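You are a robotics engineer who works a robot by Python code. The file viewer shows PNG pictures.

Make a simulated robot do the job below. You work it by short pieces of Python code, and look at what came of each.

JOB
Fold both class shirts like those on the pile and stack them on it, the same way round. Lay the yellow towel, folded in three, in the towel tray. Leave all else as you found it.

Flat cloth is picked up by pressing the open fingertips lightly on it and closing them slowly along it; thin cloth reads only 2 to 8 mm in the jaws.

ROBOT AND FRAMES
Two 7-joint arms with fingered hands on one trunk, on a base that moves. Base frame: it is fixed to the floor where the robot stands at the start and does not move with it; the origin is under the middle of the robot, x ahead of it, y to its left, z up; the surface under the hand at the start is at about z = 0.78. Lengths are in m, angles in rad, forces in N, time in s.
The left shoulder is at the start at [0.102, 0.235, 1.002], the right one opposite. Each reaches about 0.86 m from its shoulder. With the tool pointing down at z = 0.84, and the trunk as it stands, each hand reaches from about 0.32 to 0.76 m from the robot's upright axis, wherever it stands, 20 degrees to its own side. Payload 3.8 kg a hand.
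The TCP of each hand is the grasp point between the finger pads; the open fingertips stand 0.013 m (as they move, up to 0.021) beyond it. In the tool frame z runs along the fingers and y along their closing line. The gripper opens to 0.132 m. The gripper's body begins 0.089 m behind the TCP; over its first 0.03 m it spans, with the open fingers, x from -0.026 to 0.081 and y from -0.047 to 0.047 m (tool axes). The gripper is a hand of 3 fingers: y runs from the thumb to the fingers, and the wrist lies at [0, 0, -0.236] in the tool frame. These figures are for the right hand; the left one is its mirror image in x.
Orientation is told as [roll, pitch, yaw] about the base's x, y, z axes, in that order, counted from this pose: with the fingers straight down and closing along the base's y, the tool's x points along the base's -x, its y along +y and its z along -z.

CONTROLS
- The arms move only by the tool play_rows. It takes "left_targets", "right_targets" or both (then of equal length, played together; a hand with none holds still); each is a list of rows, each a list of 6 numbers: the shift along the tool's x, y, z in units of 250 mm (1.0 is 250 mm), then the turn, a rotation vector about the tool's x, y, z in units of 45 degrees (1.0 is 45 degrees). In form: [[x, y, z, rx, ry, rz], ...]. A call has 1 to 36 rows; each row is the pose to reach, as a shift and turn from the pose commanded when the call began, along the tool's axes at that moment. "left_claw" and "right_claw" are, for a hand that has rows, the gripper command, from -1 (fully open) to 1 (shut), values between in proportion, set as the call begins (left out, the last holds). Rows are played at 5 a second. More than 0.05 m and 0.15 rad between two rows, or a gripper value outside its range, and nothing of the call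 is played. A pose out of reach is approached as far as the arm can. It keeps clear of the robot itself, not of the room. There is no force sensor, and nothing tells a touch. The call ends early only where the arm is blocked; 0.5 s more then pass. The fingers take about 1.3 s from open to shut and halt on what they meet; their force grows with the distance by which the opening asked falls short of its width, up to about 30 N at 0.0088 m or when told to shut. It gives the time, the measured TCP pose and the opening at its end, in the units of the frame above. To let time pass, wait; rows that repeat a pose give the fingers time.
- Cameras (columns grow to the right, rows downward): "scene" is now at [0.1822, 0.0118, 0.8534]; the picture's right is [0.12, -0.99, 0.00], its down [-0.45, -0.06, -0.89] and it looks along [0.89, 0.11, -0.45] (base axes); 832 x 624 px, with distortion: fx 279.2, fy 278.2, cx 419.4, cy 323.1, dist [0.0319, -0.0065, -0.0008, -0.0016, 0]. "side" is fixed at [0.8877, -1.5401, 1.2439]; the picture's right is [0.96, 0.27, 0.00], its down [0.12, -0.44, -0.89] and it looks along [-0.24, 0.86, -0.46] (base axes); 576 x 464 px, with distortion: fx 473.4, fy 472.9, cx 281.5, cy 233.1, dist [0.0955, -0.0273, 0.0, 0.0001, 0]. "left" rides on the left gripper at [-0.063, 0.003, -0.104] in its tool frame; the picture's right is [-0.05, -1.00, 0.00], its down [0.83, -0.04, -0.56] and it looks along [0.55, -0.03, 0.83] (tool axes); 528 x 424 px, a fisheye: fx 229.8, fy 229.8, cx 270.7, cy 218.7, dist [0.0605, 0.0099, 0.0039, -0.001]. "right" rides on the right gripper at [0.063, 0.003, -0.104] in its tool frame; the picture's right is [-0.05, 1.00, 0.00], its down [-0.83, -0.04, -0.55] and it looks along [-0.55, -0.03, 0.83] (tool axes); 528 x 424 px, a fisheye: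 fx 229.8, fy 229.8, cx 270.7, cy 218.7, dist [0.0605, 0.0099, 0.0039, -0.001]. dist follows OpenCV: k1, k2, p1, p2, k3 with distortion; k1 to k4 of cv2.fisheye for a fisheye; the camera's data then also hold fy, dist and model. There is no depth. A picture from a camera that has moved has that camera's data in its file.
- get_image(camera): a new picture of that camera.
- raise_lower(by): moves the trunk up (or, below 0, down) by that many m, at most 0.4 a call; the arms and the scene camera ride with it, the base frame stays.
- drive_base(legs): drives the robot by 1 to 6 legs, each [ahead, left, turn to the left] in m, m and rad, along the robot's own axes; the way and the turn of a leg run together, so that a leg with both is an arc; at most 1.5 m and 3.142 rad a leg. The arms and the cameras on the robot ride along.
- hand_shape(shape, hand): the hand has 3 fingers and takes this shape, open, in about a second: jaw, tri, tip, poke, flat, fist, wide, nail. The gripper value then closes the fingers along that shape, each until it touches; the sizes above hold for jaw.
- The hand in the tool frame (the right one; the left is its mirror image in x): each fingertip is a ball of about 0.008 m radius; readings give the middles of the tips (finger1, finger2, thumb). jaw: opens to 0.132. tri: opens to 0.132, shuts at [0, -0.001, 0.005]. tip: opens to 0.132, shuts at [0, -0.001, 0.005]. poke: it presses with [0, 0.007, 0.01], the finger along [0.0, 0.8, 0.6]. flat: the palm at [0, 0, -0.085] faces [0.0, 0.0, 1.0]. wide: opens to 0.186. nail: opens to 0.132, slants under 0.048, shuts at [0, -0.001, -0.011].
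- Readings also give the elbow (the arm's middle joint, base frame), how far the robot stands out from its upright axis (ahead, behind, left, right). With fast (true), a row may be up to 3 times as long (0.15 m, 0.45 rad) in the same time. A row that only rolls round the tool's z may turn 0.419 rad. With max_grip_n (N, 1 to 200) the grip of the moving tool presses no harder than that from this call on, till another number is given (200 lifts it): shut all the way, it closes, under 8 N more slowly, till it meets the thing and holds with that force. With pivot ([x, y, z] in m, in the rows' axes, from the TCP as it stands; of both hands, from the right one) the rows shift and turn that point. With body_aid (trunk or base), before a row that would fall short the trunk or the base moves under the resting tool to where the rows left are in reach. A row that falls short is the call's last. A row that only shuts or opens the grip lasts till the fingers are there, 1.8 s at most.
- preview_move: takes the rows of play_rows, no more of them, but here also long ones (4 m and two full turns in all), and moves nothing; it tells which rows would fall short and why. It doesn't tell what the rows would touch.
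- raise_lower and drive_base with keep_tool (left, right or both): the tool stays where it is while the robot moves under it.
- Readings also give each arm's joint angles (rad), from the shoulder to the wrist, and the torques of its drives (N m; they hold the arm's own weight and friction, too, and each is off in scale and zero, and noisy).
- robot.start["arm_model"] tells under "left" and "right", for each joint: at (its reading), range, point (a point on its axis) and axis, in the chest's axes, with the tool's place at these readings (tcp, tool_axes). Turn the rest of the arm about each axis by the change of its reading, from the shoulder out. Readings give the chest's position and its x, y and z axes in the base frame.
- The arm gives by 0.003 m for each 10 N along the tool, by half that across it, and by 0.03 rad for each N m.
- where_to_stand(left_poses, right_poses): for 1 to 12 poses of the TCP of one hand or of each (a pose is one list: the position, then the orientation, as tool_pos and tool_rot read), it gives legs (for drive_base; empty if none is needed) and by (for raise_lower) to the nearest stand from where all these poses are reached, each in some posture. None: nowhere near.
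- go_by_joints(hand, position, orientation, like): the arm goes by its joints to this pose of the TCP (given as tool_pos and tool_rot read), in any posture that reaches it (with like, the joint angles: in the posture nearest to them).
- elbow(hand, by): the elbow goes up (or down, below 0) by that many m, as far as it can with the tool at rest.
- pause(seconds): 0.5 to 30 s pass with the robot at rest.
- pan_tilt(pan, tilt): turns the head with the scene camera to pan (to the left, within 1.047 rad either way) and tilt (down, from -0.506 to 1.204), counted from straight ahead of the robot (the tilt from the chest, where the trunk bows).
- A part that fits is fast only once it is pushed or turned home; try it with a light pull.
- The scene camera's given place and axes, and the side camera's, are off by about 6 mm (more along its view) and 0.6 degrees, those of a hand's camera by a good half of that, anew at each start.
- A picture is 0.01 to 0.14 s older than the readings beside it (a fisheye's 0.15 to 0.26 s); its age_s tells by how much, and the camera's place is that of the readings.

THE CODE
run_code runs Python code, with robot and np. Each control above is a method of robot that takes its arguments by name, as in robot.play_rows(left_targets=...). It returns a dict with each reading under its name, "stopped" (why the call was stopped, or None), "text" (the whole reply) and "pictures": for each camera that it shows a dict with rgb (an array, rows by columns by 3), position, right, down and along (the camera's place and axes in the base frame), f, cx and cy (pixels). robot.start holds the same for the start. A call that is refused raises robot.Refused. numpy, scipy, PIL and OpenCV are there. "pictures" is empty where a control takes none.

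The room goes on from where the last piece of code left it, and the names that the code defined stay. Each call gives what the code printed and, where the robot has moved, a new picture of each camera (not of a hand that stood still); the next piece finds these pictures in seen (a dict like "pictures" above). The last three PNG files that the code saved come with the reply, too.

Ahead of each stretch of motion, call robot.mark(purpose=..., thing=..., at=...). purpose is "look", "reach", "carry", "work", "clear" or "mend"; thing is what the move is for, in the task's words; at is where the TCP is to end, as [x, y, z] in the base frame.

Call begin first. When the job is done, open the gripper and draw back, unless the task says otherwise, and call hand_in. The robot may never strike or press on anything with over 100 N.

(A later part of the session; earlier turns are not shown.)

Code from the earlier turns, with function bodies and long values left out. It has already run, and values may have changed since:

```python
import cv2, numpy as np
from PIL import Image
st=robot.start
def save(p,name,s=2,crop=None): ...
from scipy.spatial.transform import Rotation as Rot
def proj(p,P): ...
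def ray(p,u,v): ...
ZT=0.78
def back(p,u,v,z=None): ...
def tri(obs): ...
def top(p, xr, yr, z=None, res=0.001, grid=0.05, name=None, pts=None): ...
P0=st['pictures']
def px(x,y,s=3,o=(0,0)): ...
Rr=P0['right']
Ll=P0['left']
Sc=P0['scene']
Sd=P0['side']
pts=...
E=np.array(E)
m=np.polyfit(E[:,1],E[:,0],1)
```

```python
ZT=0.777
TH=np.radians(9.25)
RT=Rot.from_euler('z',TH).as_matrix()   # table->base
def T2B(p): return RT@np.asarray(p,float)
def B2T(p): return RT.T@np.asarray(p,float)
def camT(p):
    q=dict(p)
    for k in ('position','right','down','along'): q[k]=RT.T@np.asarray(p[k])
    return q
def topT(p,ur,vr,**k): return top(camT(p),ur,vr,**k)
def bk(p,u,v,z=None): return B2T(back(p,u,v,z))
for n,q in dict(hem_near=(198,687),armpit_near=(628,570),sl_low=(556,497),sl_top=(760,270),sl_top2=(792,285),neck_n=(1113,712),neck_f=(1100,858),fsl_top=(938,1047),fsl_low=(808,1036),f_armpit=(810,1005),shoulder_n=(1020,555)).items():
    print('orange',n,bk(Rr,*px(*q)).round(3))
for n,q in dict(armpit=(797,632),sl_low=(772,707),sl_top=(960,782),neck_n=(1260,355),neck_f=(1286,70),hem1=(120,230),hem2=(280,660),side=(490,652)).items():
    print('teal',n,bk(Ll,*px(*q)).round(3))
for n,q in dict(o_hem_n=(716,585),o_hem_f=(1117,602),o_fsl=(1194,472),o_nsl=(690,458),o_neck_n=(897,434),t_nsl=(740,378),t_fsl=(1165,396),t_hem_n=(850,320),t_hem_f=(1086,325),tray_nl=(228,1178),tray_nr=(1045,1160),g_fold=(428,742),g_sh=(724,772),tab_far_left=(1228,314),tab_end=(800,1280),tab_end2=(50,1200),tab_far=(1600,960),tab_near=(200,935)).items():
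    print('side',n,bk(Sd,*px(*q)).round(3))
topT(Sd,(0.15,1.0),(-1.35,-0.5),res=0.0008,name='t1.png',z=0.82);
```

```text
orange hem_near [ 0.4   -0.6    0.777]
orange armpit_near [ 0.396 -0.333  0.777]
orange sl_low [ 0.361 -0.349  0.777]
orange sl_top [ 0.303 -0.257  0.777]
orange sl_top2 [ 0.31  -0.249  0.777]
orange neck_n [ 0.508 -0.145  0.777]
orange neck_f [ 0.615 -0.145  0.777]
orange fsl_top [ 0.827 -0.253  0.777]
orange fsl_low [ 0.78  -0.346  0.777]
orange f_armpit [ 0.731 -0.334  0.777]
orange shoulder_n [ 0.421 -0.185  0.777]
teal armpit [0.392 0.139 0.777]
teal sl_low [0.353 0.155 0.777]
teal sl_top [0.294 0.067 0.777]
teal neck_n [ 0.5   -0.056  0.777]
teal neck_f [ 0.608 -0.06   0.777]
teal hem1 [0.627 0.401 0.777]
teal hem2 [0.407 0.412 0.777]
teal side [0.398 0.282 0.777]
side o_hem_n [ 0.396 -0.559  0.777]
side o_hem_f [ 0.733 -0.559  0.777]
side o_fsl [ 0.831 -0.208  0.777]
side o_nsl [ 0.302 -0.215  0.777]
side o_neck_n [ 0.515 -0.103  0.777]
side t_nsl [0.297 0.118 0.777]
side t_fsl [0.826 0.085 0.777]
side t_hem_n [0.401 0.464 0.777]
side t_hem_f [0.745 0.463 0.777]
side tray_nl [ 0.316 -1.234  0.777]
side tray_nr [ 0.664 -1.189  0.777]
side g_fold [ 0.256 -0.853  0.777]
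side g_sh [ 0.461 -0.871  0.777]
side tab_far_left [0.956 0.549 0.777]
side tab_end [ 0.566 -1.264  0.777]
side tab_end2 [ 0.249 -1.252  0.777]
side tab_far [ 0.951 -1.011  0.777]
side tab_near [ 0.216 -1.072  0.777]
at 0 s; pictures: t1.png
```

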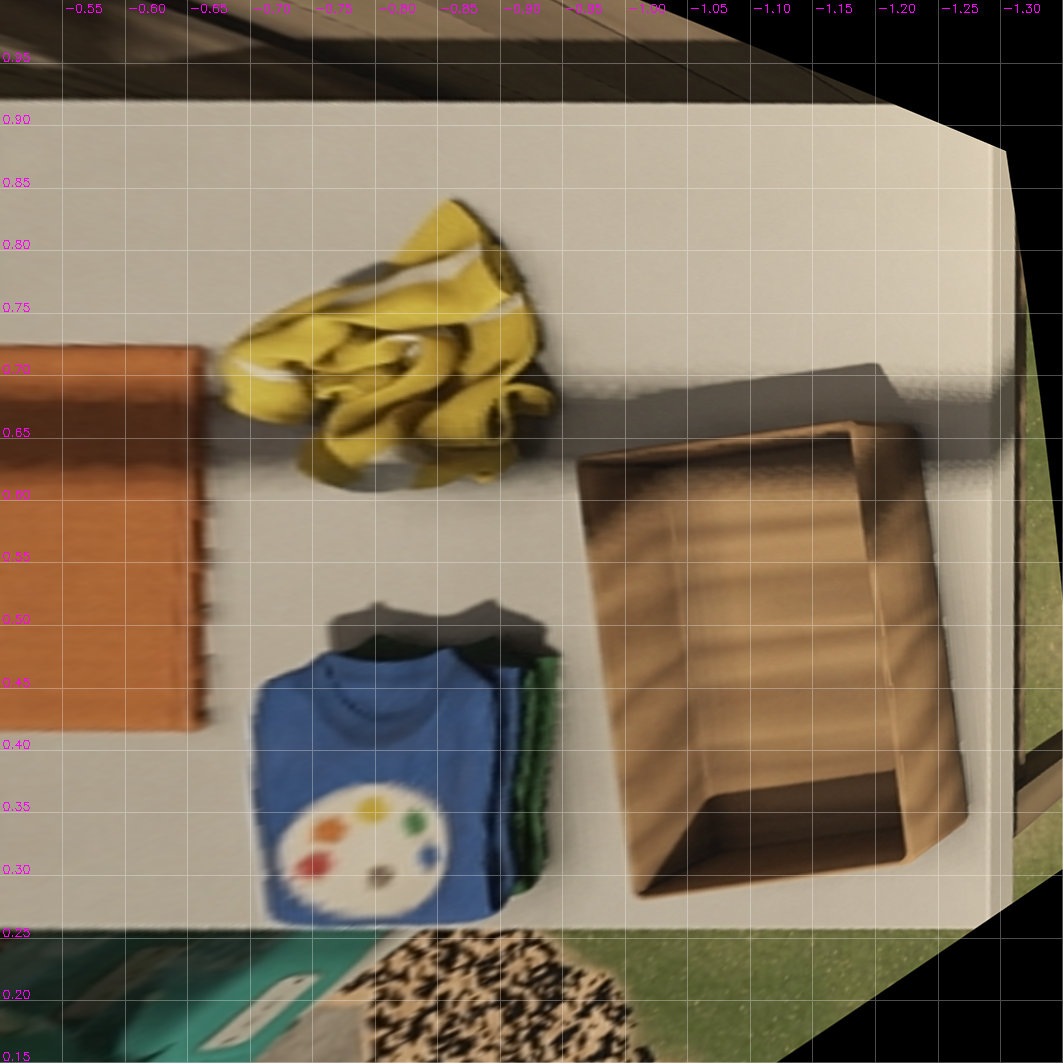

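```python
from scipy.optimize import least_squares
def pert(p,x):
    q=dict(p);R=Rot.from_rotvec(x[3:6]).as_matrix()
    q['position']=p['position']+x[:3]
    for k in ('right','down','along'): q[k]=R@p[k]
    return q
ZT=0.776
cor=[(back(Rr,*px(198,687)),px(716,585)),(back(Rr,*px(938,1047)),px(1194,471)),(back(Rr,*px(760,270)),px(688,459)),(back(Rr,*px(1113,712)),px(897,433)),(back(Ll,*px(960,782)),px(738,378)),(back(Ll,*px(823,192)),px(950,374)),(back(Rr,*px(556,497)),px(728,488)),(back(Rr,*px(808,1036)),px(1148,501))]
edge=[px(200,935),px(330,790),px(500,590),px(640,425),px(30,1135)]
def res(x):
    q=pert(Sd,x);r=[]
    for X,uv in cor: r+=list((proj(q,X)-uv)/1.0)
    for uv in edge: r.append((bk(q,*uv,0.774)[0]-0.2258)/0.004)
    r+=list(x[:3]/0.006)+list(x[3:]/0.0105)
    return np.array(r)
s=least_squares(res,np.zeros(6));XS=s.x;print(XS.round(4),res(XS).round(1))
def side(p=None):
    p=p or robot.get_image(camera='side')['pictures']['side']
    return pert(p,XS)
Sd2=side(Sd)
# pile: logo dots
for z in (0.81,0.82,0.83):
    d={n:bk(Sd2,*px(*q,6,(120,180)),z) for n,q in dict(red=(365,172),blue=(303,286),yellow=(452,233),grey=(295,233),foldL=(275,130),foldR=(110,348),shL=(790,150),shR=(690,380),nL=(830,208),nR=(793,333)).items()}
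    print(z,'red-blue',np.linalg.norm(d['red']-d['blue']).round(4),'y-g',np.linalg.norm(d['yellow']-d['grey']).round(4),{k:v[:2].round(3) for k,v in d.items()})
print(np.linalg.norm([0.5812-0.491,0.213-0.1966]),np.linalg.norm([0.5443-0.5341,0.166-0.2196]))
print(tri([(Sd2,*px(830,208,6,(120,180))),(Rr,*px(113,845))]),tri([(Sd2,*px(793,333,6,(120,180))),(Rr,*px(58,846))]))
topT(Sd2,(0.15,1.0),(-1.35,0.65),res=0.0013,name='t1.png');
```

```text
[ 0.0088 -0.0142 -0.0041 -0.0035 -0.0023  0.0056] [-0.7  0.8  1.1  0.7 -0.3 -0.9 -1.8 -0.4 -1.4 -0.6  0.4  0.  -1.  -0.3
  2.9  0.5 -0.7 -0.1 -0.3 -0.1 -0.1  1.5 -2.4 -0.7 -0.3 -0.2  0.5]
0.81 red-blue 0.0921 y-g 0.054 {'red': array([ 0.308, -0.766]), 'blue': array([ 0.316, -0.858]), 'yellow': array([ 0.353, -0.812]), 'grey': array([ 0.3  , -0.818]), 'foldL': array([ 0.264, -0.733]), 'foldR': array([ 0.269, -0.907]), 'shL': array([ 0.458, -0.728]), 'shR': array([ 0.457, -0.907]), 'nL': array([ 0.48 , -0.776]), 'nR': array([ 0.484, -0.872])}
0.82 red-blue 0.09 y-g 0.0528 {'red': array([ 0.316, -0.787]), 'blue': array([ 0.323, -0.877]), 'yellow': array([ 0.36 , -0.832]), 'grey': array([ 0.307, -0.838]), 'foldL': array([ 0.272, -0.755]), 'foldR': array([ 0.278, -0.925]), 'shL': array([ 0.462, -0.75 ]), 'shR': array([ 0.461, -0.925]), 'nL': array([ 0.484, -0.797]), 'nR': array([ 0.487, -0.89 ])}
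0.83 red-blue 0.0878 y-g 0.0515 {'red': array([ 0.323, -0.808]), 'blue': array([ 0.33 , -0.896]), 'yellow': array([ 0.366, -0.852]), 'grey': array([ 0.315, -0.858]), 'foldL': array([ 0.281, -0.777]), 'foldR': array([ 0.286, -0.943]), 'shL': array([ 0.466, -0.772]), 'shR': array([ 0.465, -0.943]), 'nL': array([ 0.488, -0.818]), 'nR': array([ 0.491, -0.909])}
0.09167878707749144 0.05456189146281494
(array([ 0.59736178, -0.6806167 ,  0.80656731]), [array([ 0.6, -0.2]), array([-0.4, -0.4])]) (array([ 0.61345207, -0.77392641,  0.80487072]), [array([-0.4,  0. ]), array([0.2, 0.3])])
at 0 s; pictures: t1.png
```

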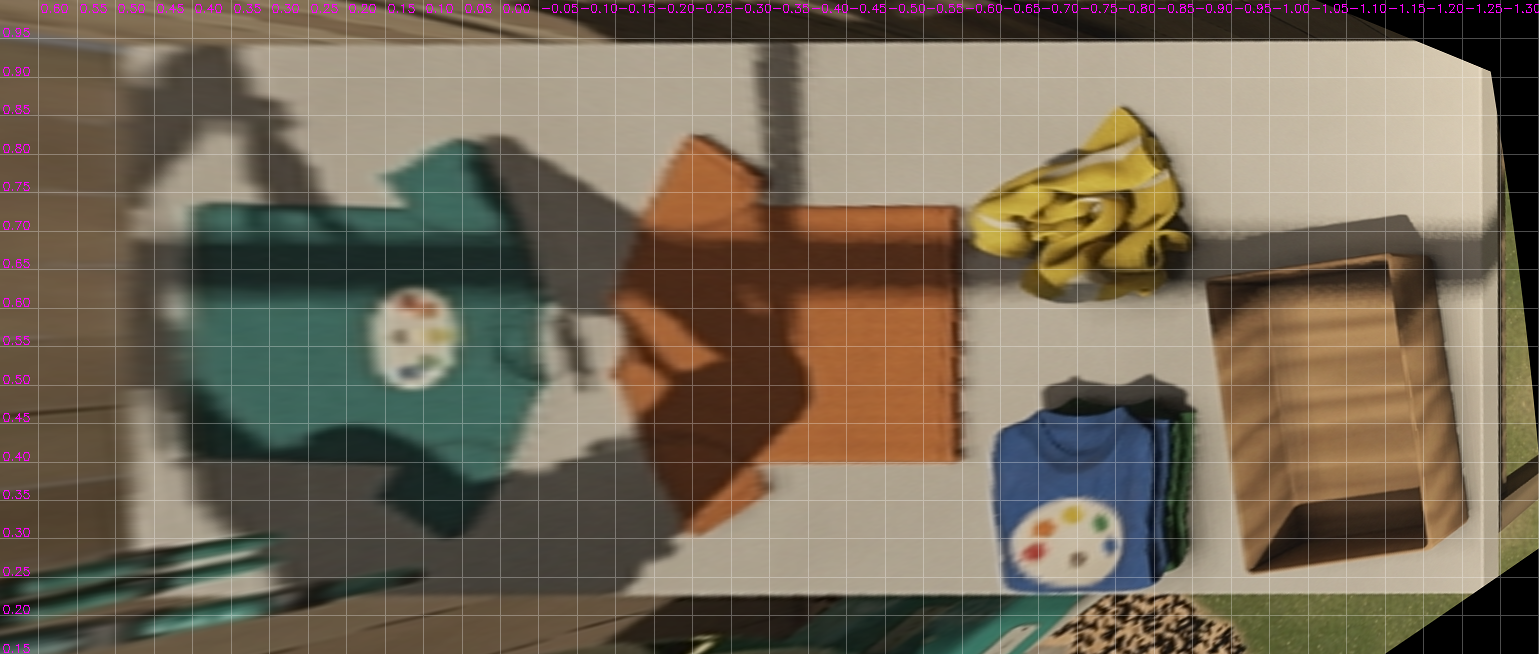

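```python
R0=np.diag([-1.,1,-1])
S=dict(st)
CMD={}
def rot_from(rpy): return Rot.from_euler('xyz',rpy).as_matrix()@R0
def rpy_of(R): return Rot.from_matrix(R@R0.T).as_euler('xyz')
def meas(h,s=None):
    s=s or S
    return B2T(s[h+'_tool_pos']),RT.T@rot_from(s[h+'_tool_rot'])
def sync(h=None):
    for k in ([h] if h else ['left','right']): CMD[k]=meas(k)
sync()
def ori(yaw=0,out=0,sidew=0):
    """yaw about z (deg), then fingers tilted toward +u by out, toward +v by sidew (table frame)"""
    return Rot.from_euler('x',np.radians(sidew)).as_matrix()@Rot.from_euler('y',-np.radians(out)).as_matrix()@Rot.from_euler('z',np.radians(yaw)).as_matrix()@R0
def rows_of(h,poses):
    p0,Rr0=CMD[h]
    return [list(map(float,np.r_[Rr0.T@(np.asarray(p)-p0)/0.25,Rot.from_matrix(Rr0.T@R).as_rotvec()/(np.pi/4)])) for p,R in poses]
def upd(r):
    for k,v in r.items():
        if k not in('pictures',): S[k]=v
    return r
def report(r=None):
    for h in('left','right'):
        p,R=meas(h);e=p-CMD[h][0]
        print(h,'uvz',p.round(4),'err mm',(e*1000).round(1),'angerr',round(np.linalg.norm(Rot.from_matrix(CMD[h][1].T@R).as_rotvec()),3),'gap',S[h+'_finger_gap'],'q',np.round(S[h+'_joint angles'],2))
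    print('t',S['clock'],'stopped',S['stopped'])
def play(L=None,R=None,lc=None,rc=None,quiet=False,**kw):
    a=dict(kw)
    if L is not None:
        a['left_targets']=rows_of('left',L)
        if lc is not None:a['left_claw']=float(lc)
    if R is not None:
        a['right_targets']=rows_of('right',R)
        if rc is not None:a['right_claw']=float(rc)
    r=upd(robot.play_rows(**a))
    if L is not None: CMD['left']=(np.array(L[-1][0],float),L[-1][1])
    if R is not None: CMD['right']=(np.array(R[-1][0],float),R[-1][1])
    if r['stopped'] or not quiet: report()
    if r['stopped']: print(r['text'])
    return r
def prev(L=None,R=None):
    a={}
    if L is not None:a['left_targets']=rows_of('left',L)
    if R is not None:a['right_targets']=rows_of('right',R)
    return robot.preview_move(**a)['text']
AM=st['arm_model']
def fk(h,q):
    m=AM[h];T=np.eye(4);pts=[]
    for i in range(7):
        a=np.array(m['axis'][i]);a/=np.linalg.norm(a);p=np.array(m['point'][i]);pts.append(T[:3,:3]@p+T[:3,3])
        Ri=Rot.from_rotvec(a*(q[i]-m['at'][i])).as_matrix();Ti=np.eye(4);Ti[:3,:3]=Ri;Ti[:3,3]=p-Ri@p;T=T@Ti
    return T[:3,:3]@np.array(m['tcp'])+T[:3,3],T[:3,:3]@np.array(m['tool_axes']).T,pts
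def chest(s=None):
    s=s or S
    return B2T(s['chest position']),RT.T@np.array(s['chest axes']).T
for h in('left','right'):
    c,Rc=chest();p,R,pts=fk(h,S[h+'_joint angles']);print(c+Rc@p,meas(h)[0],np.abs(Rc@R-meas(h)[1]).max())
for x in (0.68,0.72,0.74,0.76,0.78,0.82):
    print(x,prev(L=[(B2T([x,0.235,0.79]),ori(-9.25))]))
print(prev(L=[(B2T([0.6,0.235,1.3]),ori(-9.25,70))]))
for x in (0.3,0.5,0.7,0.75,0.8,0.9):
  for z in (0.79,1.05):
    print(x,z,robot.where_to_stand(left_poses=[[x,0.235,z,0,0,0]],right_poses=[[x,-0.235,z,0,0,0]])['text'])
```

```text
[0.48222712 0.12040588 0.92601552] [0.4820144  0.12160102 0.925     ] 0.001499157790854258
[ 0.35936155 -0.25361188  0.9066658 ] [ 0.36000632 -0.25366693  0.9068    ] 0.0022761599748352514
0.68 every row is in reach
left fingertips at the last pose, as now bent (base frame): [[0.692, 0.308, 0.786], [0.668, 0.308, 0.786], [0.68, 0.159, 0.787]]
0.72 every row is in reach
left fingertips at the last pose, as now bent (base frame): [[0.732, 0.308, 0.786], [0.708, 0.308, 0.786], [0.72, 0.159, 0.787]]
0.74 left hand would fall short: row 1 (row 1: the arm is stretched; short by 0.017 m and 0.0 rad; no clear posture reaches the last pose from here; it does with the base 0.1 m ahead and 0.0 to the left; it does with the tool turned by [0.0, -0.262, 0.0] rad about the base axes; with body_aid the robot looks for a place from which the rows are in reach)
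left fingertips at the last pose, as now bent (base frame): [[0.752, 0.308, 0.786], [0.728, 0.308, 0.786], [0.74, 0.159, 0.787]]
0.76 left hand would fall short: row 1 (row 1: the arm is stretched; short by 0.039 m and 0.0 rad; no clear posture reaches the last pose from here; it does with the base 0.1 m ahead and 0.0 to the left; it does with the tool turned by [0.0, -0.524, 0.0] rad about the base axes; with body_aid the robot looks for a place from which the rows are in reach)
left fingertips at the last pose, as now bent (base frame): [[0.772, 0.308, 0.786], [0.748, 0.308, 0.786], [0.76, 0.159, 0.787]]
0.78 left hand would fall short: row 1 (row 1: the arm is stretched; short by 0.061 m and 0.0 rad; no clear posture reaches the last pose from here; it does with the base 0.1 m ahead and 0.0 to the left; it does with the tool turned by [0.0, -0.524, 0.0] rad about the base axes; with body_aid the robot looks for a place from which the rows are in reach)
left fingertips at the last pose, as now bent (base frame): [[0.792, 0.308, 0.786], [0.768, 0.308, 0.786], [0.78, 0.159, 0.787]]
0.82 left hand would fall short: row 1 (row 1: the arm is stretched; short by 0.106 m and 0.0 rad; no clear posture reaches the last pose from here; it does with the base 0.2 m ahead and 0.0 to the left; with body_aid the robot looks for a place from which the rows are in reach)
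left fingertips at the last pose, as now bent (base frame): [[0.832, 0.308, 0.786], [0.808, 0.308, 0.786], [0.82, 0.159, 0.787]]
every row is in reach
left fingertips at the last pose, as now bent (base frame): [[0.601, 0.306, 1.321], [0.592, 0.308, 1.299], [0.611, 0.161, 1.288]]
0.3 0.79 legs: []
by: -0.1
0.3 1.05 legs: []
by: 0.0
0.5 0.79 legs: []
by: 0.0
0.5 1.05 legs: []
by: 0.0
0.7 0.79 legs: [[0.15, 0.0, 0.0]]
by: 0.1
0.7 1.05 legs: [[0.225, -0.075, 0.0]]
by: 0.1
0.75 0.79 legs: [[0.225, -0.075, 0.0]]
by: 0.1
0.75 1.05 legs: [[0.225, -0.075, 0.0]]
by: 0.1
0.8 0.79 legs: [[0.225, -0.075, 0.0]]
by: 0.1
0.8 1.05 legs: [[0.225, -0.075, 0.0]]
by: 0.1
0.9 0.79 legs: None
by: None
0.9 1.05 legs: None
by: None
at 0 s; pictures: scene, side
```

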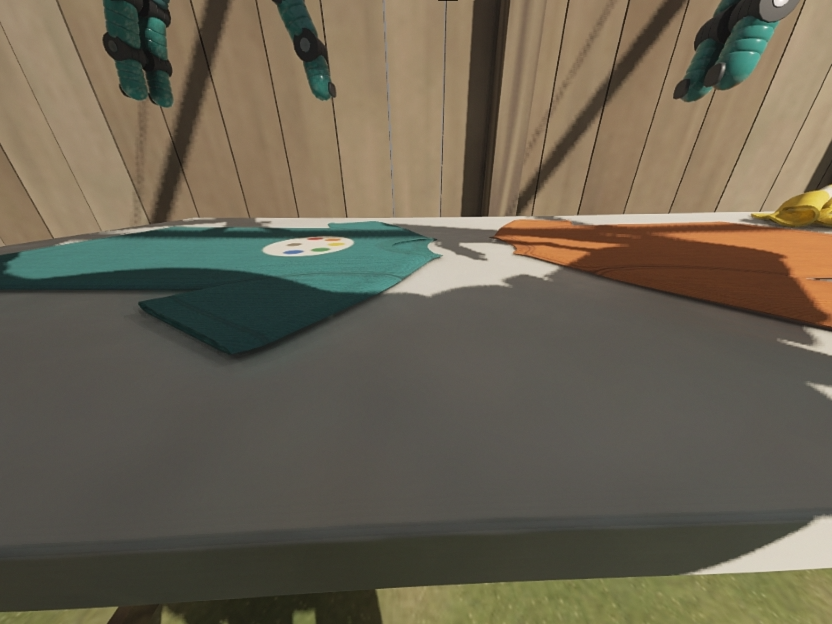

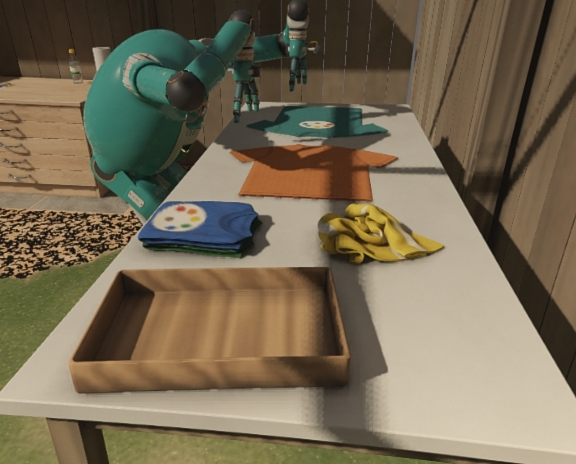

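```python
robot.mark(purpose='reach',thing='orange class shirt',at=[0.40,-0.19,1.06])
r=upd(robot.raise_lower(by=0.15));print(r['text']);sync()
```

```text
clock: 2.4
left_tool_pos: [0.4569, 0.1974, 1.075]
left_tool_rot: [0.001, 0.004, 0.001]
left_finger_gap: 0.132
left_shape: jaw
left_fingertips: [[-0.0117, 0.0734, 0.0054], [0.0122, 0.0739, 0.0047], [-0.0007, -0.0753, 0.005]]
left_joint angles: [1.613, 1.073, -0.775, 1.801, -1.422, 1.977, -0.45]
left_joint torques: [17.68, 5.1, 4.35, 0.05, 0.04, 0.11, 0.02]
left_elbow: [0.3122, 0.4313, 1.1863]
right_tool_pos: [0.397, -0.1917, 1.0544]
right_tool_rot: [-0.002, 0.005, 0.002]
right_finger_gap: 0.1319
right_shape: jaw
right_fingertips: [[0.0117, 0.0738, 0.005], [-0.0121, 0.0747, 0.0055], [0.0002, -0.0755, 0.0044]]
right_joint angles: [1.499, 1.107, -0.67, 2.058, 1.78, -1.981, -0.257]
right_joint torques: [14.22, 5.96, 7.78, -0.54, 0.15, -0.1, 0.02]
right_elbow: [0.3003, -0.4429, 1.1673]
trunk travel left (down, up): [-0.45, 0.032]
robot x, y, heading: [-0.0019, 0.0016, -0.002]
stands out: [0.545, 0.28, 0.503, 0.519]
chest position: [0.0091, 0.0002, 1.1543]
chest axes: [[0.9649, 0.0, -0.2626], [0.0, 1.0, 0.0], [0.2626, 0.0, 0.9649]]
head pan, tilt: [0.122, 0.469]
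at 2 s; pictures: scene, right, left, side
```

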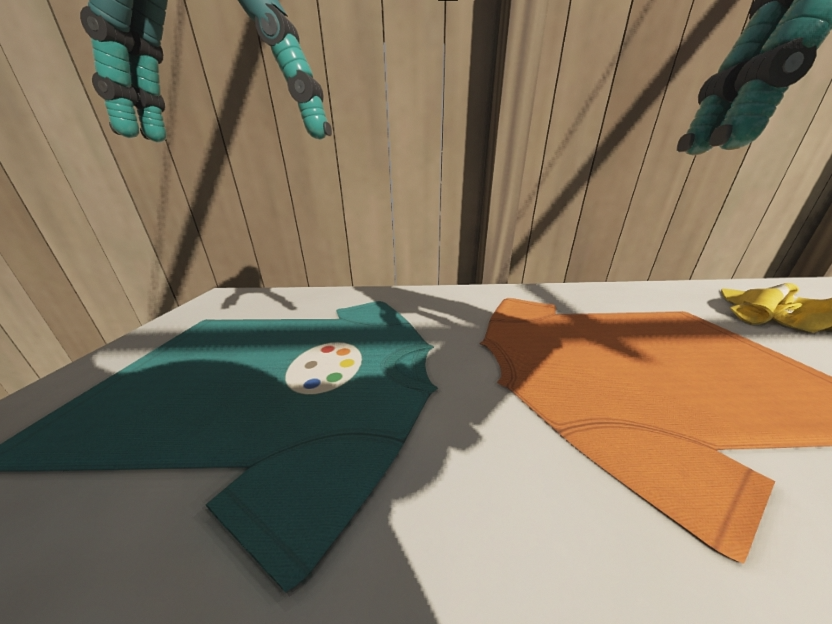

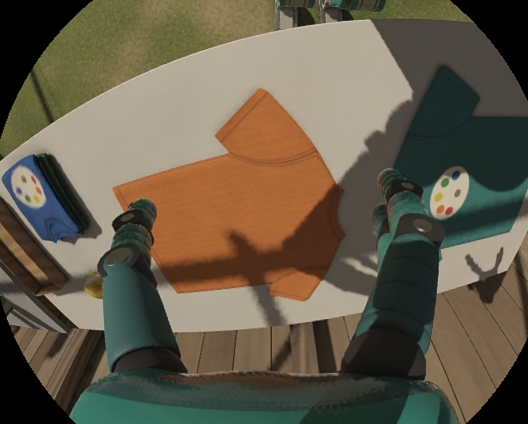

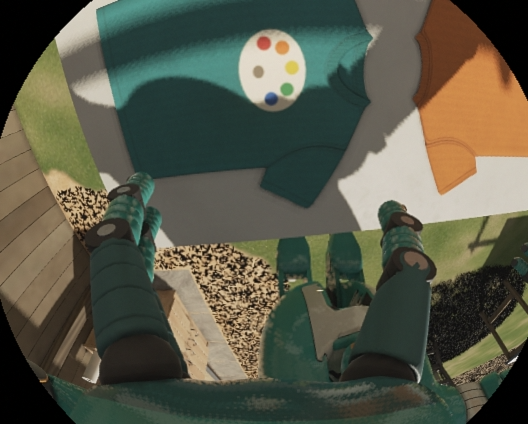

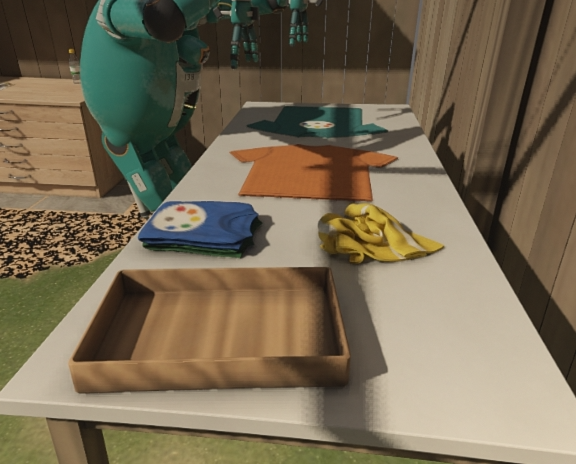

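```python
P1=dict(seen)
sd=side(P1['side'])
im=sd['rgb'].copy();im=cv2.resize(im[:240,60:300],None,fx=5,fy=5,interpolation=cv2.INTER_CUBIC)
def mk(im,p,X,s,o,col=(255,0,0),txt=None):
    uv=proj(p,T2B(X));c=(int((uv[0]-o[0]+0.5)*s),int((uv[1]-o[1]+0.5)*s));cv2.circle(im,c,3,col,-1)
    if txt: cv2.putText(im,txt,(c[0]+3,c[1]-3),0,0.45,col,1)
for u in (-0.1,0,0.05,0.1,0.15,0.226):
    for z in (0.6,0.7,0.776,0.85,0.95,1.05):
        mk(im,sd,[u,-0.08,z],5,(60,0),(255,255,0),'%.2f,%.2f'%(u,z))
Image.fromarray(im).save('a.png')
topT(P1['right'],(0.15,1.0),(-1.1,0.3),res=0.001,name='t1.png')
topT(P1['left'],(0.1,0.8),(-0.4,0.6),res=0.001,name='t2.png');
print(P1['scene']['position'])
```

```text
[0.2029 0.0119 1.0259]
at 2 s; pictures: a.png, t1.png, t2.png
```

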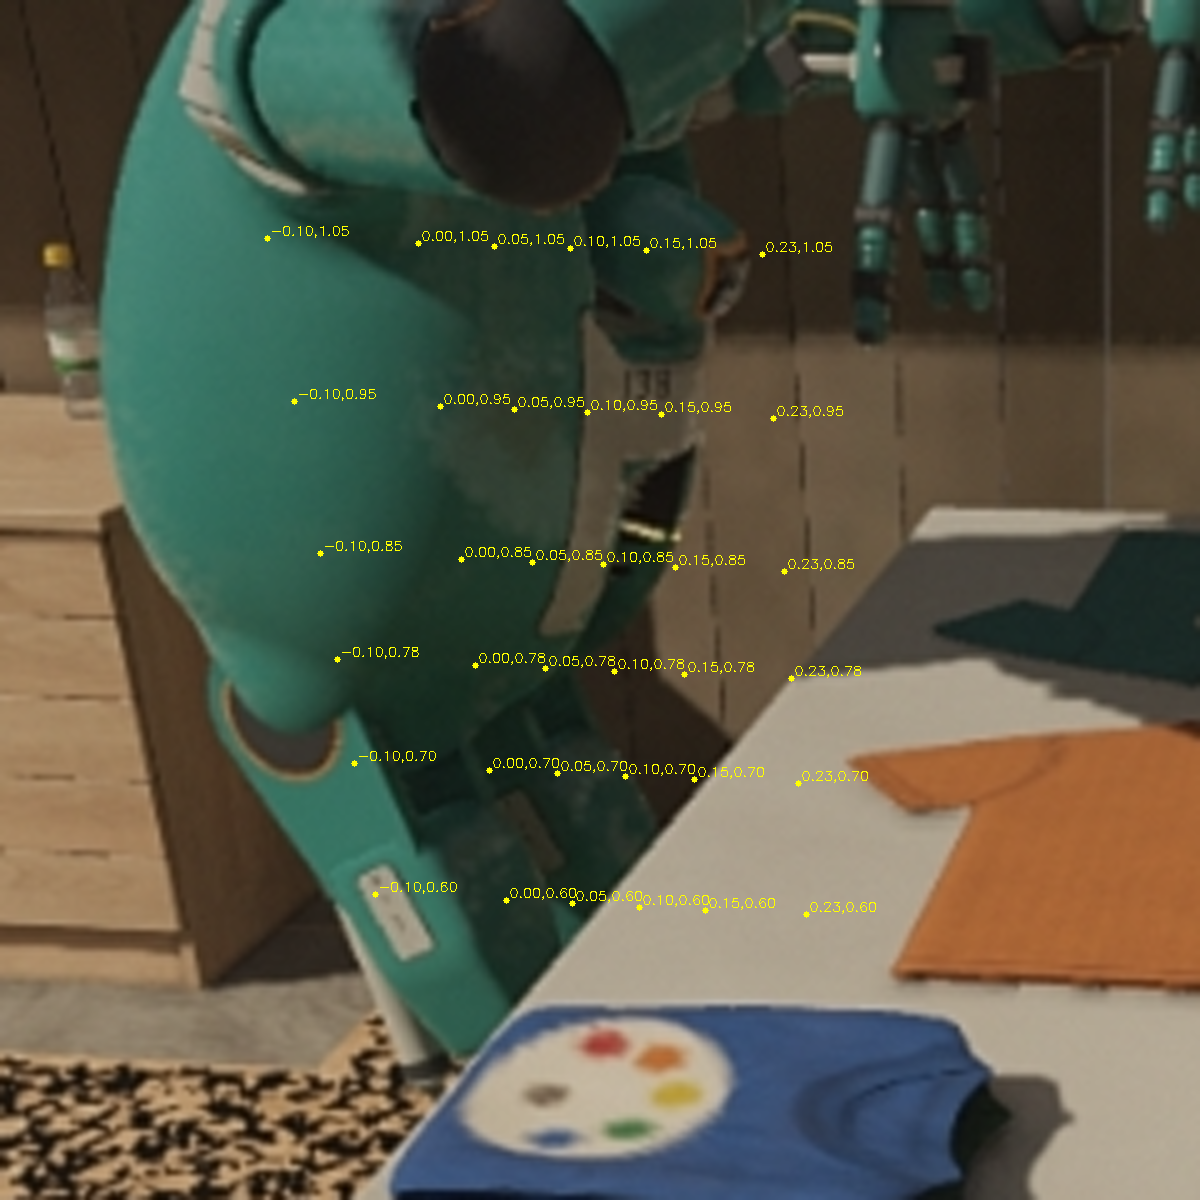

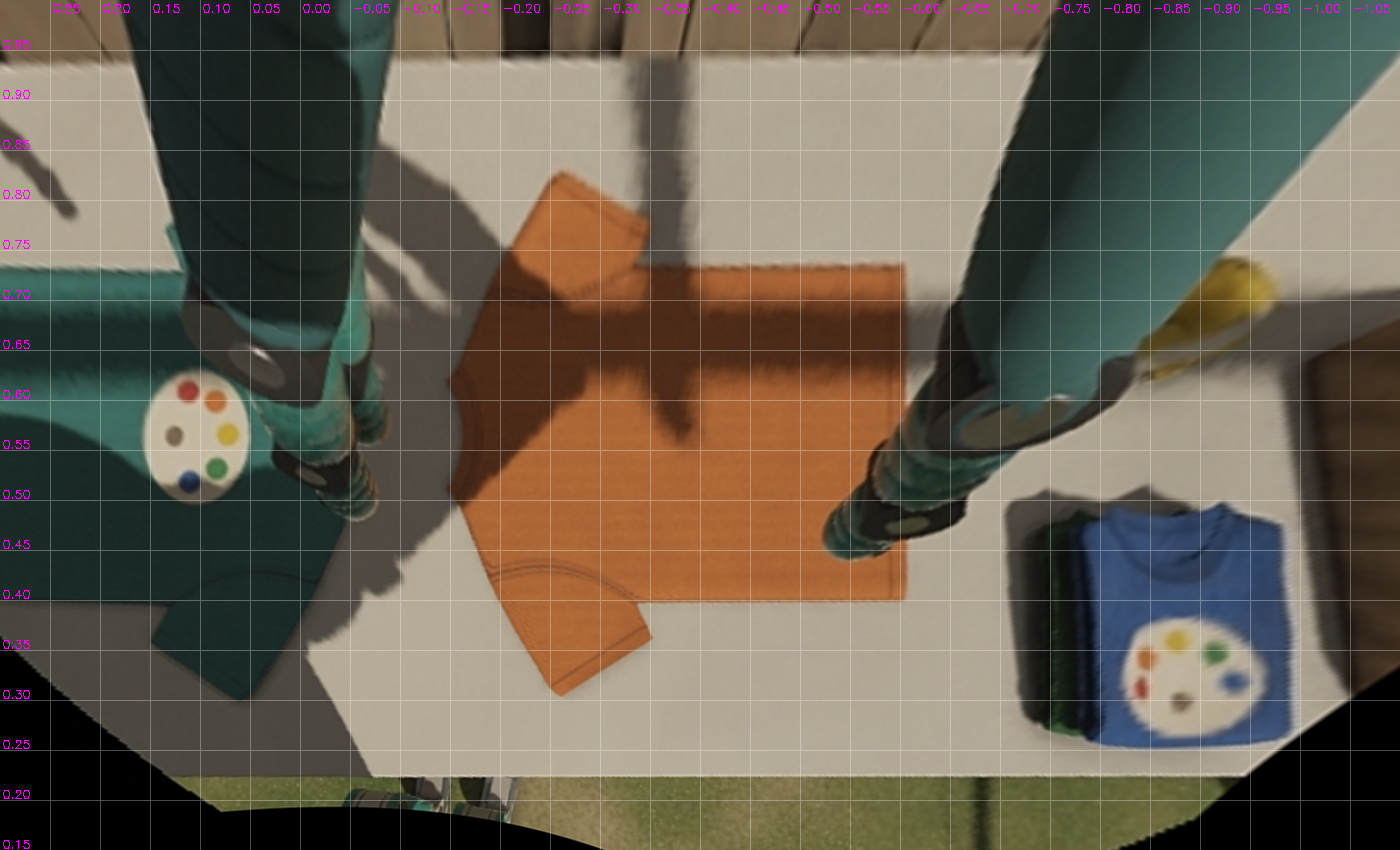

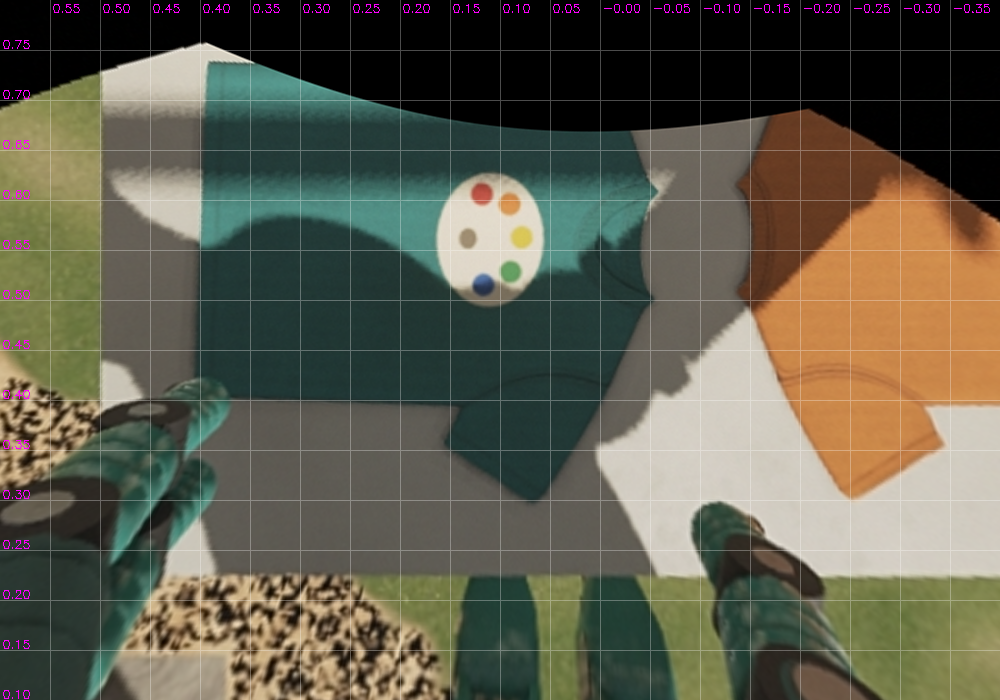

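```python
def ik(h,p,R,c=None,Rc=None,q0=None,marg=True):
    if c is None: c,Rc=chest()
    pc=Rc.T@(np.asarray(p)-c);Rt=Rc.T@R
    rg=np.array(AM[h]['range']);mid=rg.mean(1);hw=(rg[:,1]-rg[:,0])/2
    q0=np.clip(np.array(q0 if q0 is not None else S[h+'_joint angles']),rg[:,0]+.02,rg[:,1]-.02)
    def f(q):
        pp,RR,_=fk(h,q)
        return np.r_[(pp-pc)*100,Rot.from_matrix(RR.T@Rt).as_rotvec()*20,0.15*((q-mid)/hw)**3]
    s=least_squares(f,q0,bounds=(rg[:,0]+.01,rg[:,1]-.01),max_nfev=60)
    pp,RR,pts=fk(h,s.x)
    return dict(q=s.x,ep=np.linalg.norm(pp-pc),er=np.linalg.norm(Rot.from_matrix(RR.T@Rt).as_rotvec()),elbow=c+Rc@pts[3],wrist=c+Rc@pts[5],marg=np.minimum(s.x-rg[:,0],rg[:,1]-s.x))
CH=np.array([0.011,-0.0014,1.1543]);RCH=np.array(S['chest axes']).T
def chk(h,p,R,bu,bv,hd=0):
    Z=Rot.from_euler('z',np.radians(hd)).as_matrix()
    r=ik(h,p,R,np.array([bu,bv,0])+Z@CH,Z@RCH)
    print(h,np.round(p,3),'ep %.3f er %.2f'%(r['ep'],r['er']),'q',r['q'].round(2),'minmarg j%d %.2f'%(r['marg'].argmin()+1,r['marg'].min()),'elbow',r['elbow'].round(2))
for bu,bv in((0.10,-0.47),(0.05,-0.45)):
    print(bu,bv)
    chk('left',[0.335,-0.285,0.79],ori(0),bu,bv);chk('left',[0.335,-0.285,0.79],ori(0,-10),bu,bv)
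    chk('left',[0.475,-0.285,0.92],ori(0),bu,bv)
    chk('left',[0.62,-0.285,0.80],ori(0,-20),bu,bv)
    for t in (0,10,15,20): chk('left',[0.79,-0.285,0.79],ori(0,t),bu,bv)
    chk('right',[0.415,-0.57,0.79],ori(0),bu,bv)
    for t in (0,10): chk('right',[0.72,-0.57,0.79],ori(0,t),bu,bv)
```

```text
0.1 -0.47
left [ 0.335 -0.285  0.79 ] ep 0.008 er 0.04 q [ 0.51  0.8  -0.66  2.5  -2.26  2.   -0.28] minmarg j4 0.01 elbow [ 0.25 -0.03  0.92]
left [ 0.335 -0.285  0.79 ] ep 0.000 er 0.00 q [ 1.36  1.17 -1.57  2.45 -1.88  1.28  0.04] minmarg j4 0.06 elbow [ 0.38 -0.    1.12]
left [ 0.475 -0.285  0.92 ] ep 0.000 er 0.00 q [ 1.79  1.27 -1.52  2.24 -1.5   1.32 -0.23] minmarg j4 0.27 elbow [ 0.38 -0.01  1.23]
left [ 0.62  -0.285  0.8  ] ep 0.000 er 0.00 q [ 1.66  0.72 -1.67  1.05 -1.18  1.45 -0.98] minmarg j6 0.56 elbow [ 0.46 -0.14  1.14]
left [ 0.79  -0.285  0.79 ] ep 0.012 er 0.07 q [ 1.61  0.33 -1.31  0.19 -1.58  1.28 -1.39] minmarg j4 0.16 elbow [ 0.47 -0.26  1.09]
left [ 0.79  -0.285  0.79 ] ep 0.000 er 0.00 q [ 1.6   0.5  -1.46  0.56 -1.54  1.14 -1.16] minmarg j4 0.53 elbow [ 0.47 -0.2   1.1 ]
left [ 0.79  -0.285  0.79 ] ep 0.000 er 0.00 q [ 1.58  0.61 -1.49  0.8  -1.64  1.04 -0.99] minmarg j4 0.77 elbow [ 0.47 -0.17  1.11]
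left [ 0.79  -0.285  0.79 ] ep 0.000 er 0.00 q [ 1.57  0.68 -1.51  0.97 -1.75  0.96 -0.84] minmarg j4 0.93 elbow [ 0.46 -0.15  1.11]
right [ 0.415 -0.57   0.79 ] ep 0.000 er 0.00 q [ 1.56  0.87 -1.63  2.24  1.22 -1.27  0.2 ] minmarg j4 0.27 elbow [ 0.44 -0.85  1.12]
right [ 0.72 -0.57  0.79] ep 0.000 er 0.00 q [ 1.58  0.44 -1.34  0.77  1.5  -1.35 -0.92] minmarg j6 0.66 elbow [ 0.47 -0.72  1.09]
right [ 0.72 -0.57  0.79] ep 0.000 er 0.00 q [ 1.51  0.57 -1.29  1.1   1.26 -1.27 -0.69] minmarg j6 0.74 elbow [ 0.46 -0.77  1.08]
0.05 -0.45
left [ 0.335 -0.285  0.79 ] ep 0.000 er 0.00 q [ 1.43  1.1  -1.6   2.42 -2.03  1.28  0.13] minmarg j4 0.10 elbow [ 0.35 -0.    1.12]
left [ 0.335 -0.285  0.79 ] ep 0.000 er 0.00 q [ 1.46  1.09 -1.59  2.28 -1.76  1.24 -0.05] minmarg j4 0.23 elbow [ 0.35 -0.01  1.13]
left [ 0.475 -0.285  0.92 ] ep 0.000 er 0.00 q [ 1.84  1.16 -1.55  2.04 -1.46  1.31 -0.32] minmarg j4 0.47 elbow [ 0.36 -0.02  1.23]
left [ 0.62  -0.285  0.8  ] ep 0.000 er 0.00 q [ 1.65  0.43 -1.63  0.49 -1.19  1.59 -1.22] minmarg j6 0.42 elbow [ 0.42 -0.21  1.1 ]
left [ 0.79  -0.285  0.79 ] ep 0.036 er 0.19 q [ 1.62  0.31 -1.34  0.19 -1.57  1.16 -1.36] minmarg j4 0.16 elbow [ 0.42 -0.25  1.09]
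left [ 0.79  -0.285  0.79 ] ep 0.019 er 0.10 q [ 1.62  0.3  -1.35  0.19 -1.59  1.07 -1.34] minmarg j4 0.16 elbow [ 0.42 -0.25  1.09]
left [ 0.79  -0.285  0.79 ] ep 0.010 er 0.05 q [ 1.6   0.29 -1.28  0.19 -1.68  1.03 -1.33] minmarg j4 0.16 elbow [ 0.42 -0.25  1.09]
left [ 0.79  -0.285  0.79 ] ep 0.002 er 0.01 q [ 1.59  0.29 -1.26  0.2  -1.73  0.98 -1.31] minmarg j4 0.16 elbow [ 0.42 -0.25  1.08]
right [ 0.415 -0.57   0.79 ] ep 0.000 er 0.00 q [ 1.53  0.93 -1.57  2.11  1.28 -1.26 -0.01] minmarg j4 0.41 elbow [ 0.38 -0.85  1.13]
right [ 0.72 -0.57  0.79] ep 0.008 er 0.04 q [ 1.63  0.22 -1.17  0.19  1.4  -1.32 -1.28] minmarg j4 0.16 elbow [ 0.42 -0.63  1.09]
right [ 0.72 -0.57  0.79] ep 0.000 er 0.00 q [ 1.55  0.44 -1.24  0.71  1.32 -1.23 -0.97] minmarg j4 0.67 elbow [ 0.42 -0.7   1.08]
at 2 s; pictures: none, as the robot has not moved
```

```python
def base_now():
    x,y,h=S['robot x, y, heading'];p=B2T([x,y,0]);return p[0],p[1],h-TH
def leg_to(u,v,hd=0.0,frm=None):
    u0,v0,h0=frm or base_now();dth=hd-h0
    d=Rot.from_euler('z',-h0).as_matrix()[:2,:2]@np.array([u-u0,v-v0])
    if abs(dth)>1e-4:
        V=np.array([[np.sin(dth),-(1-np.cos(dth))],[1-np.cos(dth),np.sin(dth)]])/dth;d=np.linalg.solve(V,d)
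    return [float(d[0]),float(d[1]),float(dth)]
def drive(u,v,hd=0.0,**kw):
    r=upd(robot.drive_base(legs=[leg_to(u,v,hd)],**kw));sync()
    print('base',np.round(base_now(),4),'stopped',r['stopped']);return r
def mark(purpose,thing,at): robot.mark(purpose=purpose,thing=thing,at=[float(a) for a in T2B(at)])
mark('reach','orange class shirt',[0.49,-0.245,1.075])
r=drive(0.04,-0.44);print(r['text'])
```

```text
base [ 0.037  -0.4581 -0.0084] stopped None
clock: 6.8
left_tool_pos: [0.532, -0.1805, 1.0758]
left_tool_rot: [0.0, 0.0, 0.153]
left_finger_gap: 0.132
left_shape: jaw
left_fingertips: [[-0.0117, 0.0734, 0.0054], [0.0122, 0.0739, 0.0047], [-0.0007, -0.0753, 0.005]]
left_joint angles: [1.614, 1.075, -0.773, 1.803, -1.422, 1.977, -0.449]
left_joint torques: [17.43, 4.89, 4.18, -0.22, -0.06, 0.01, -0.03]
left_elbow: [0.3525, 0.0261, 1.1905]
right_tool_pos: [0.5304, -0.5735, 1.0571]
right_tool_rot: [-0.002, 0.0, 0.153]
right_finger_gap: 0.1319
right_shape: jaw
right_fingertips: [[0.0117, 0.0738, 0.005], [-0.0121, 0.0747, 0.0055], [0.0002, -0.0755, 0.0044]]
right_joint angles: [1.503, 1.108, -0.668, 2.061, 1.782, -1.981, -0.253]
right_joint torques: [14.05, 5.49, 7.42, -1.38, 0.04, -0.01, -0.03]
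right_elbow: [0.4757, -0.8404, 1.168]
trunk travel left (down, up): [-0.45, 0.032]
robot x, y, heading: [0.1102, -0.4462, 0.153]
stands out: [0.543, 0.28, 0.503, 0.52]
chest position: [0.1202, -0.444, 1.1548]
chest axes: [[0.9538, 0.148, -0.2615], [-0.1532, 0.9882, 0.0004], [0.2585, 0.0397, 0.9652]]
head pan, tilt: [0.122, 0.469]
at 7 s; pictures: scene, right, left, side
```

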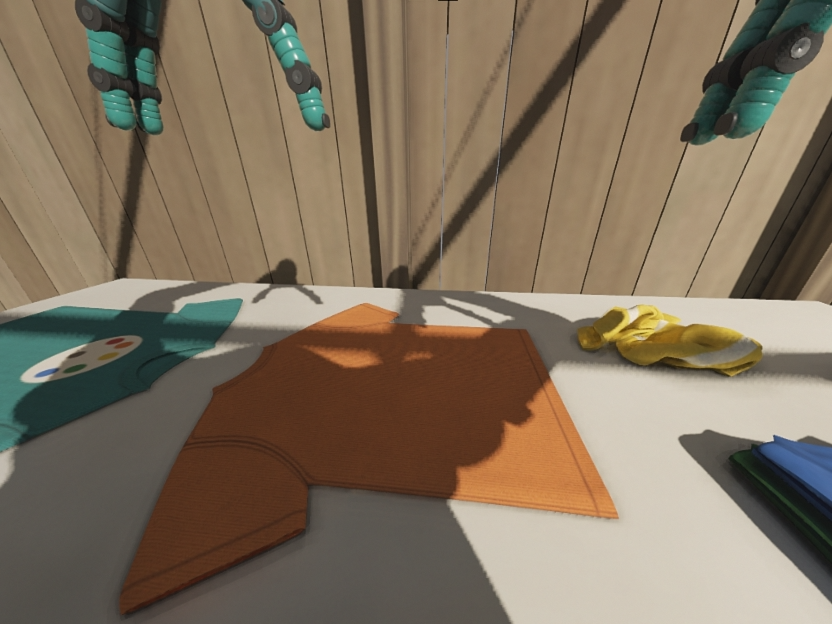

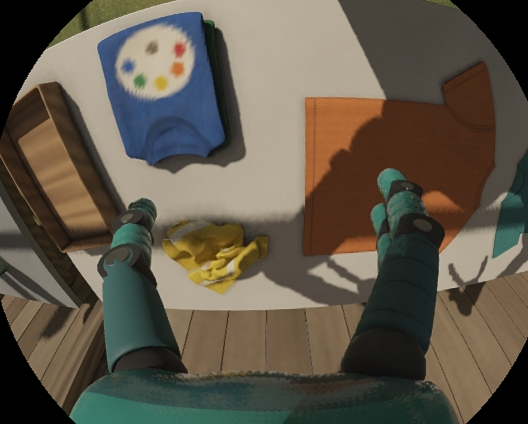

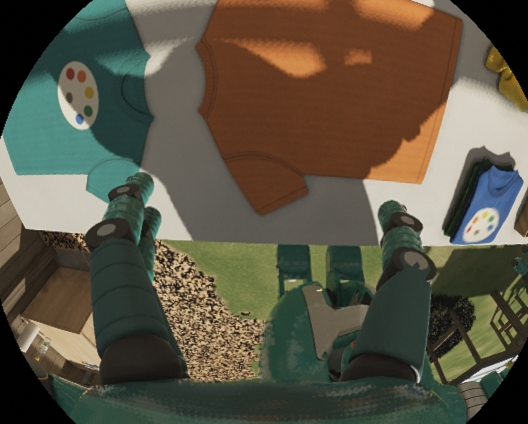

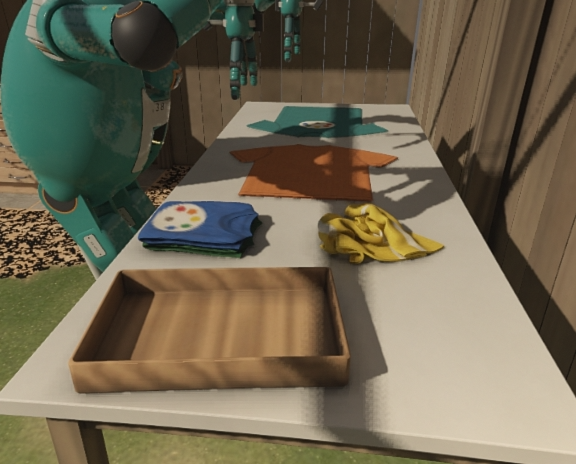

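```python
P2=dict(seen)
topT(P2['right'],(0.2,0.95),(-1.25,-0.1),res=0.0008,name='t1.png')
topT(P2['left'],(0.2,0.8),(-0.7,0.2),res=0.0008,name='t2.png')
topT(P2['scene'],(0.25,0.95),(-1.0,0.0),res=0.0008,name='t3.png');
```

```text
at 7 s; pictures: t1.png, t2.png, t3.png
```

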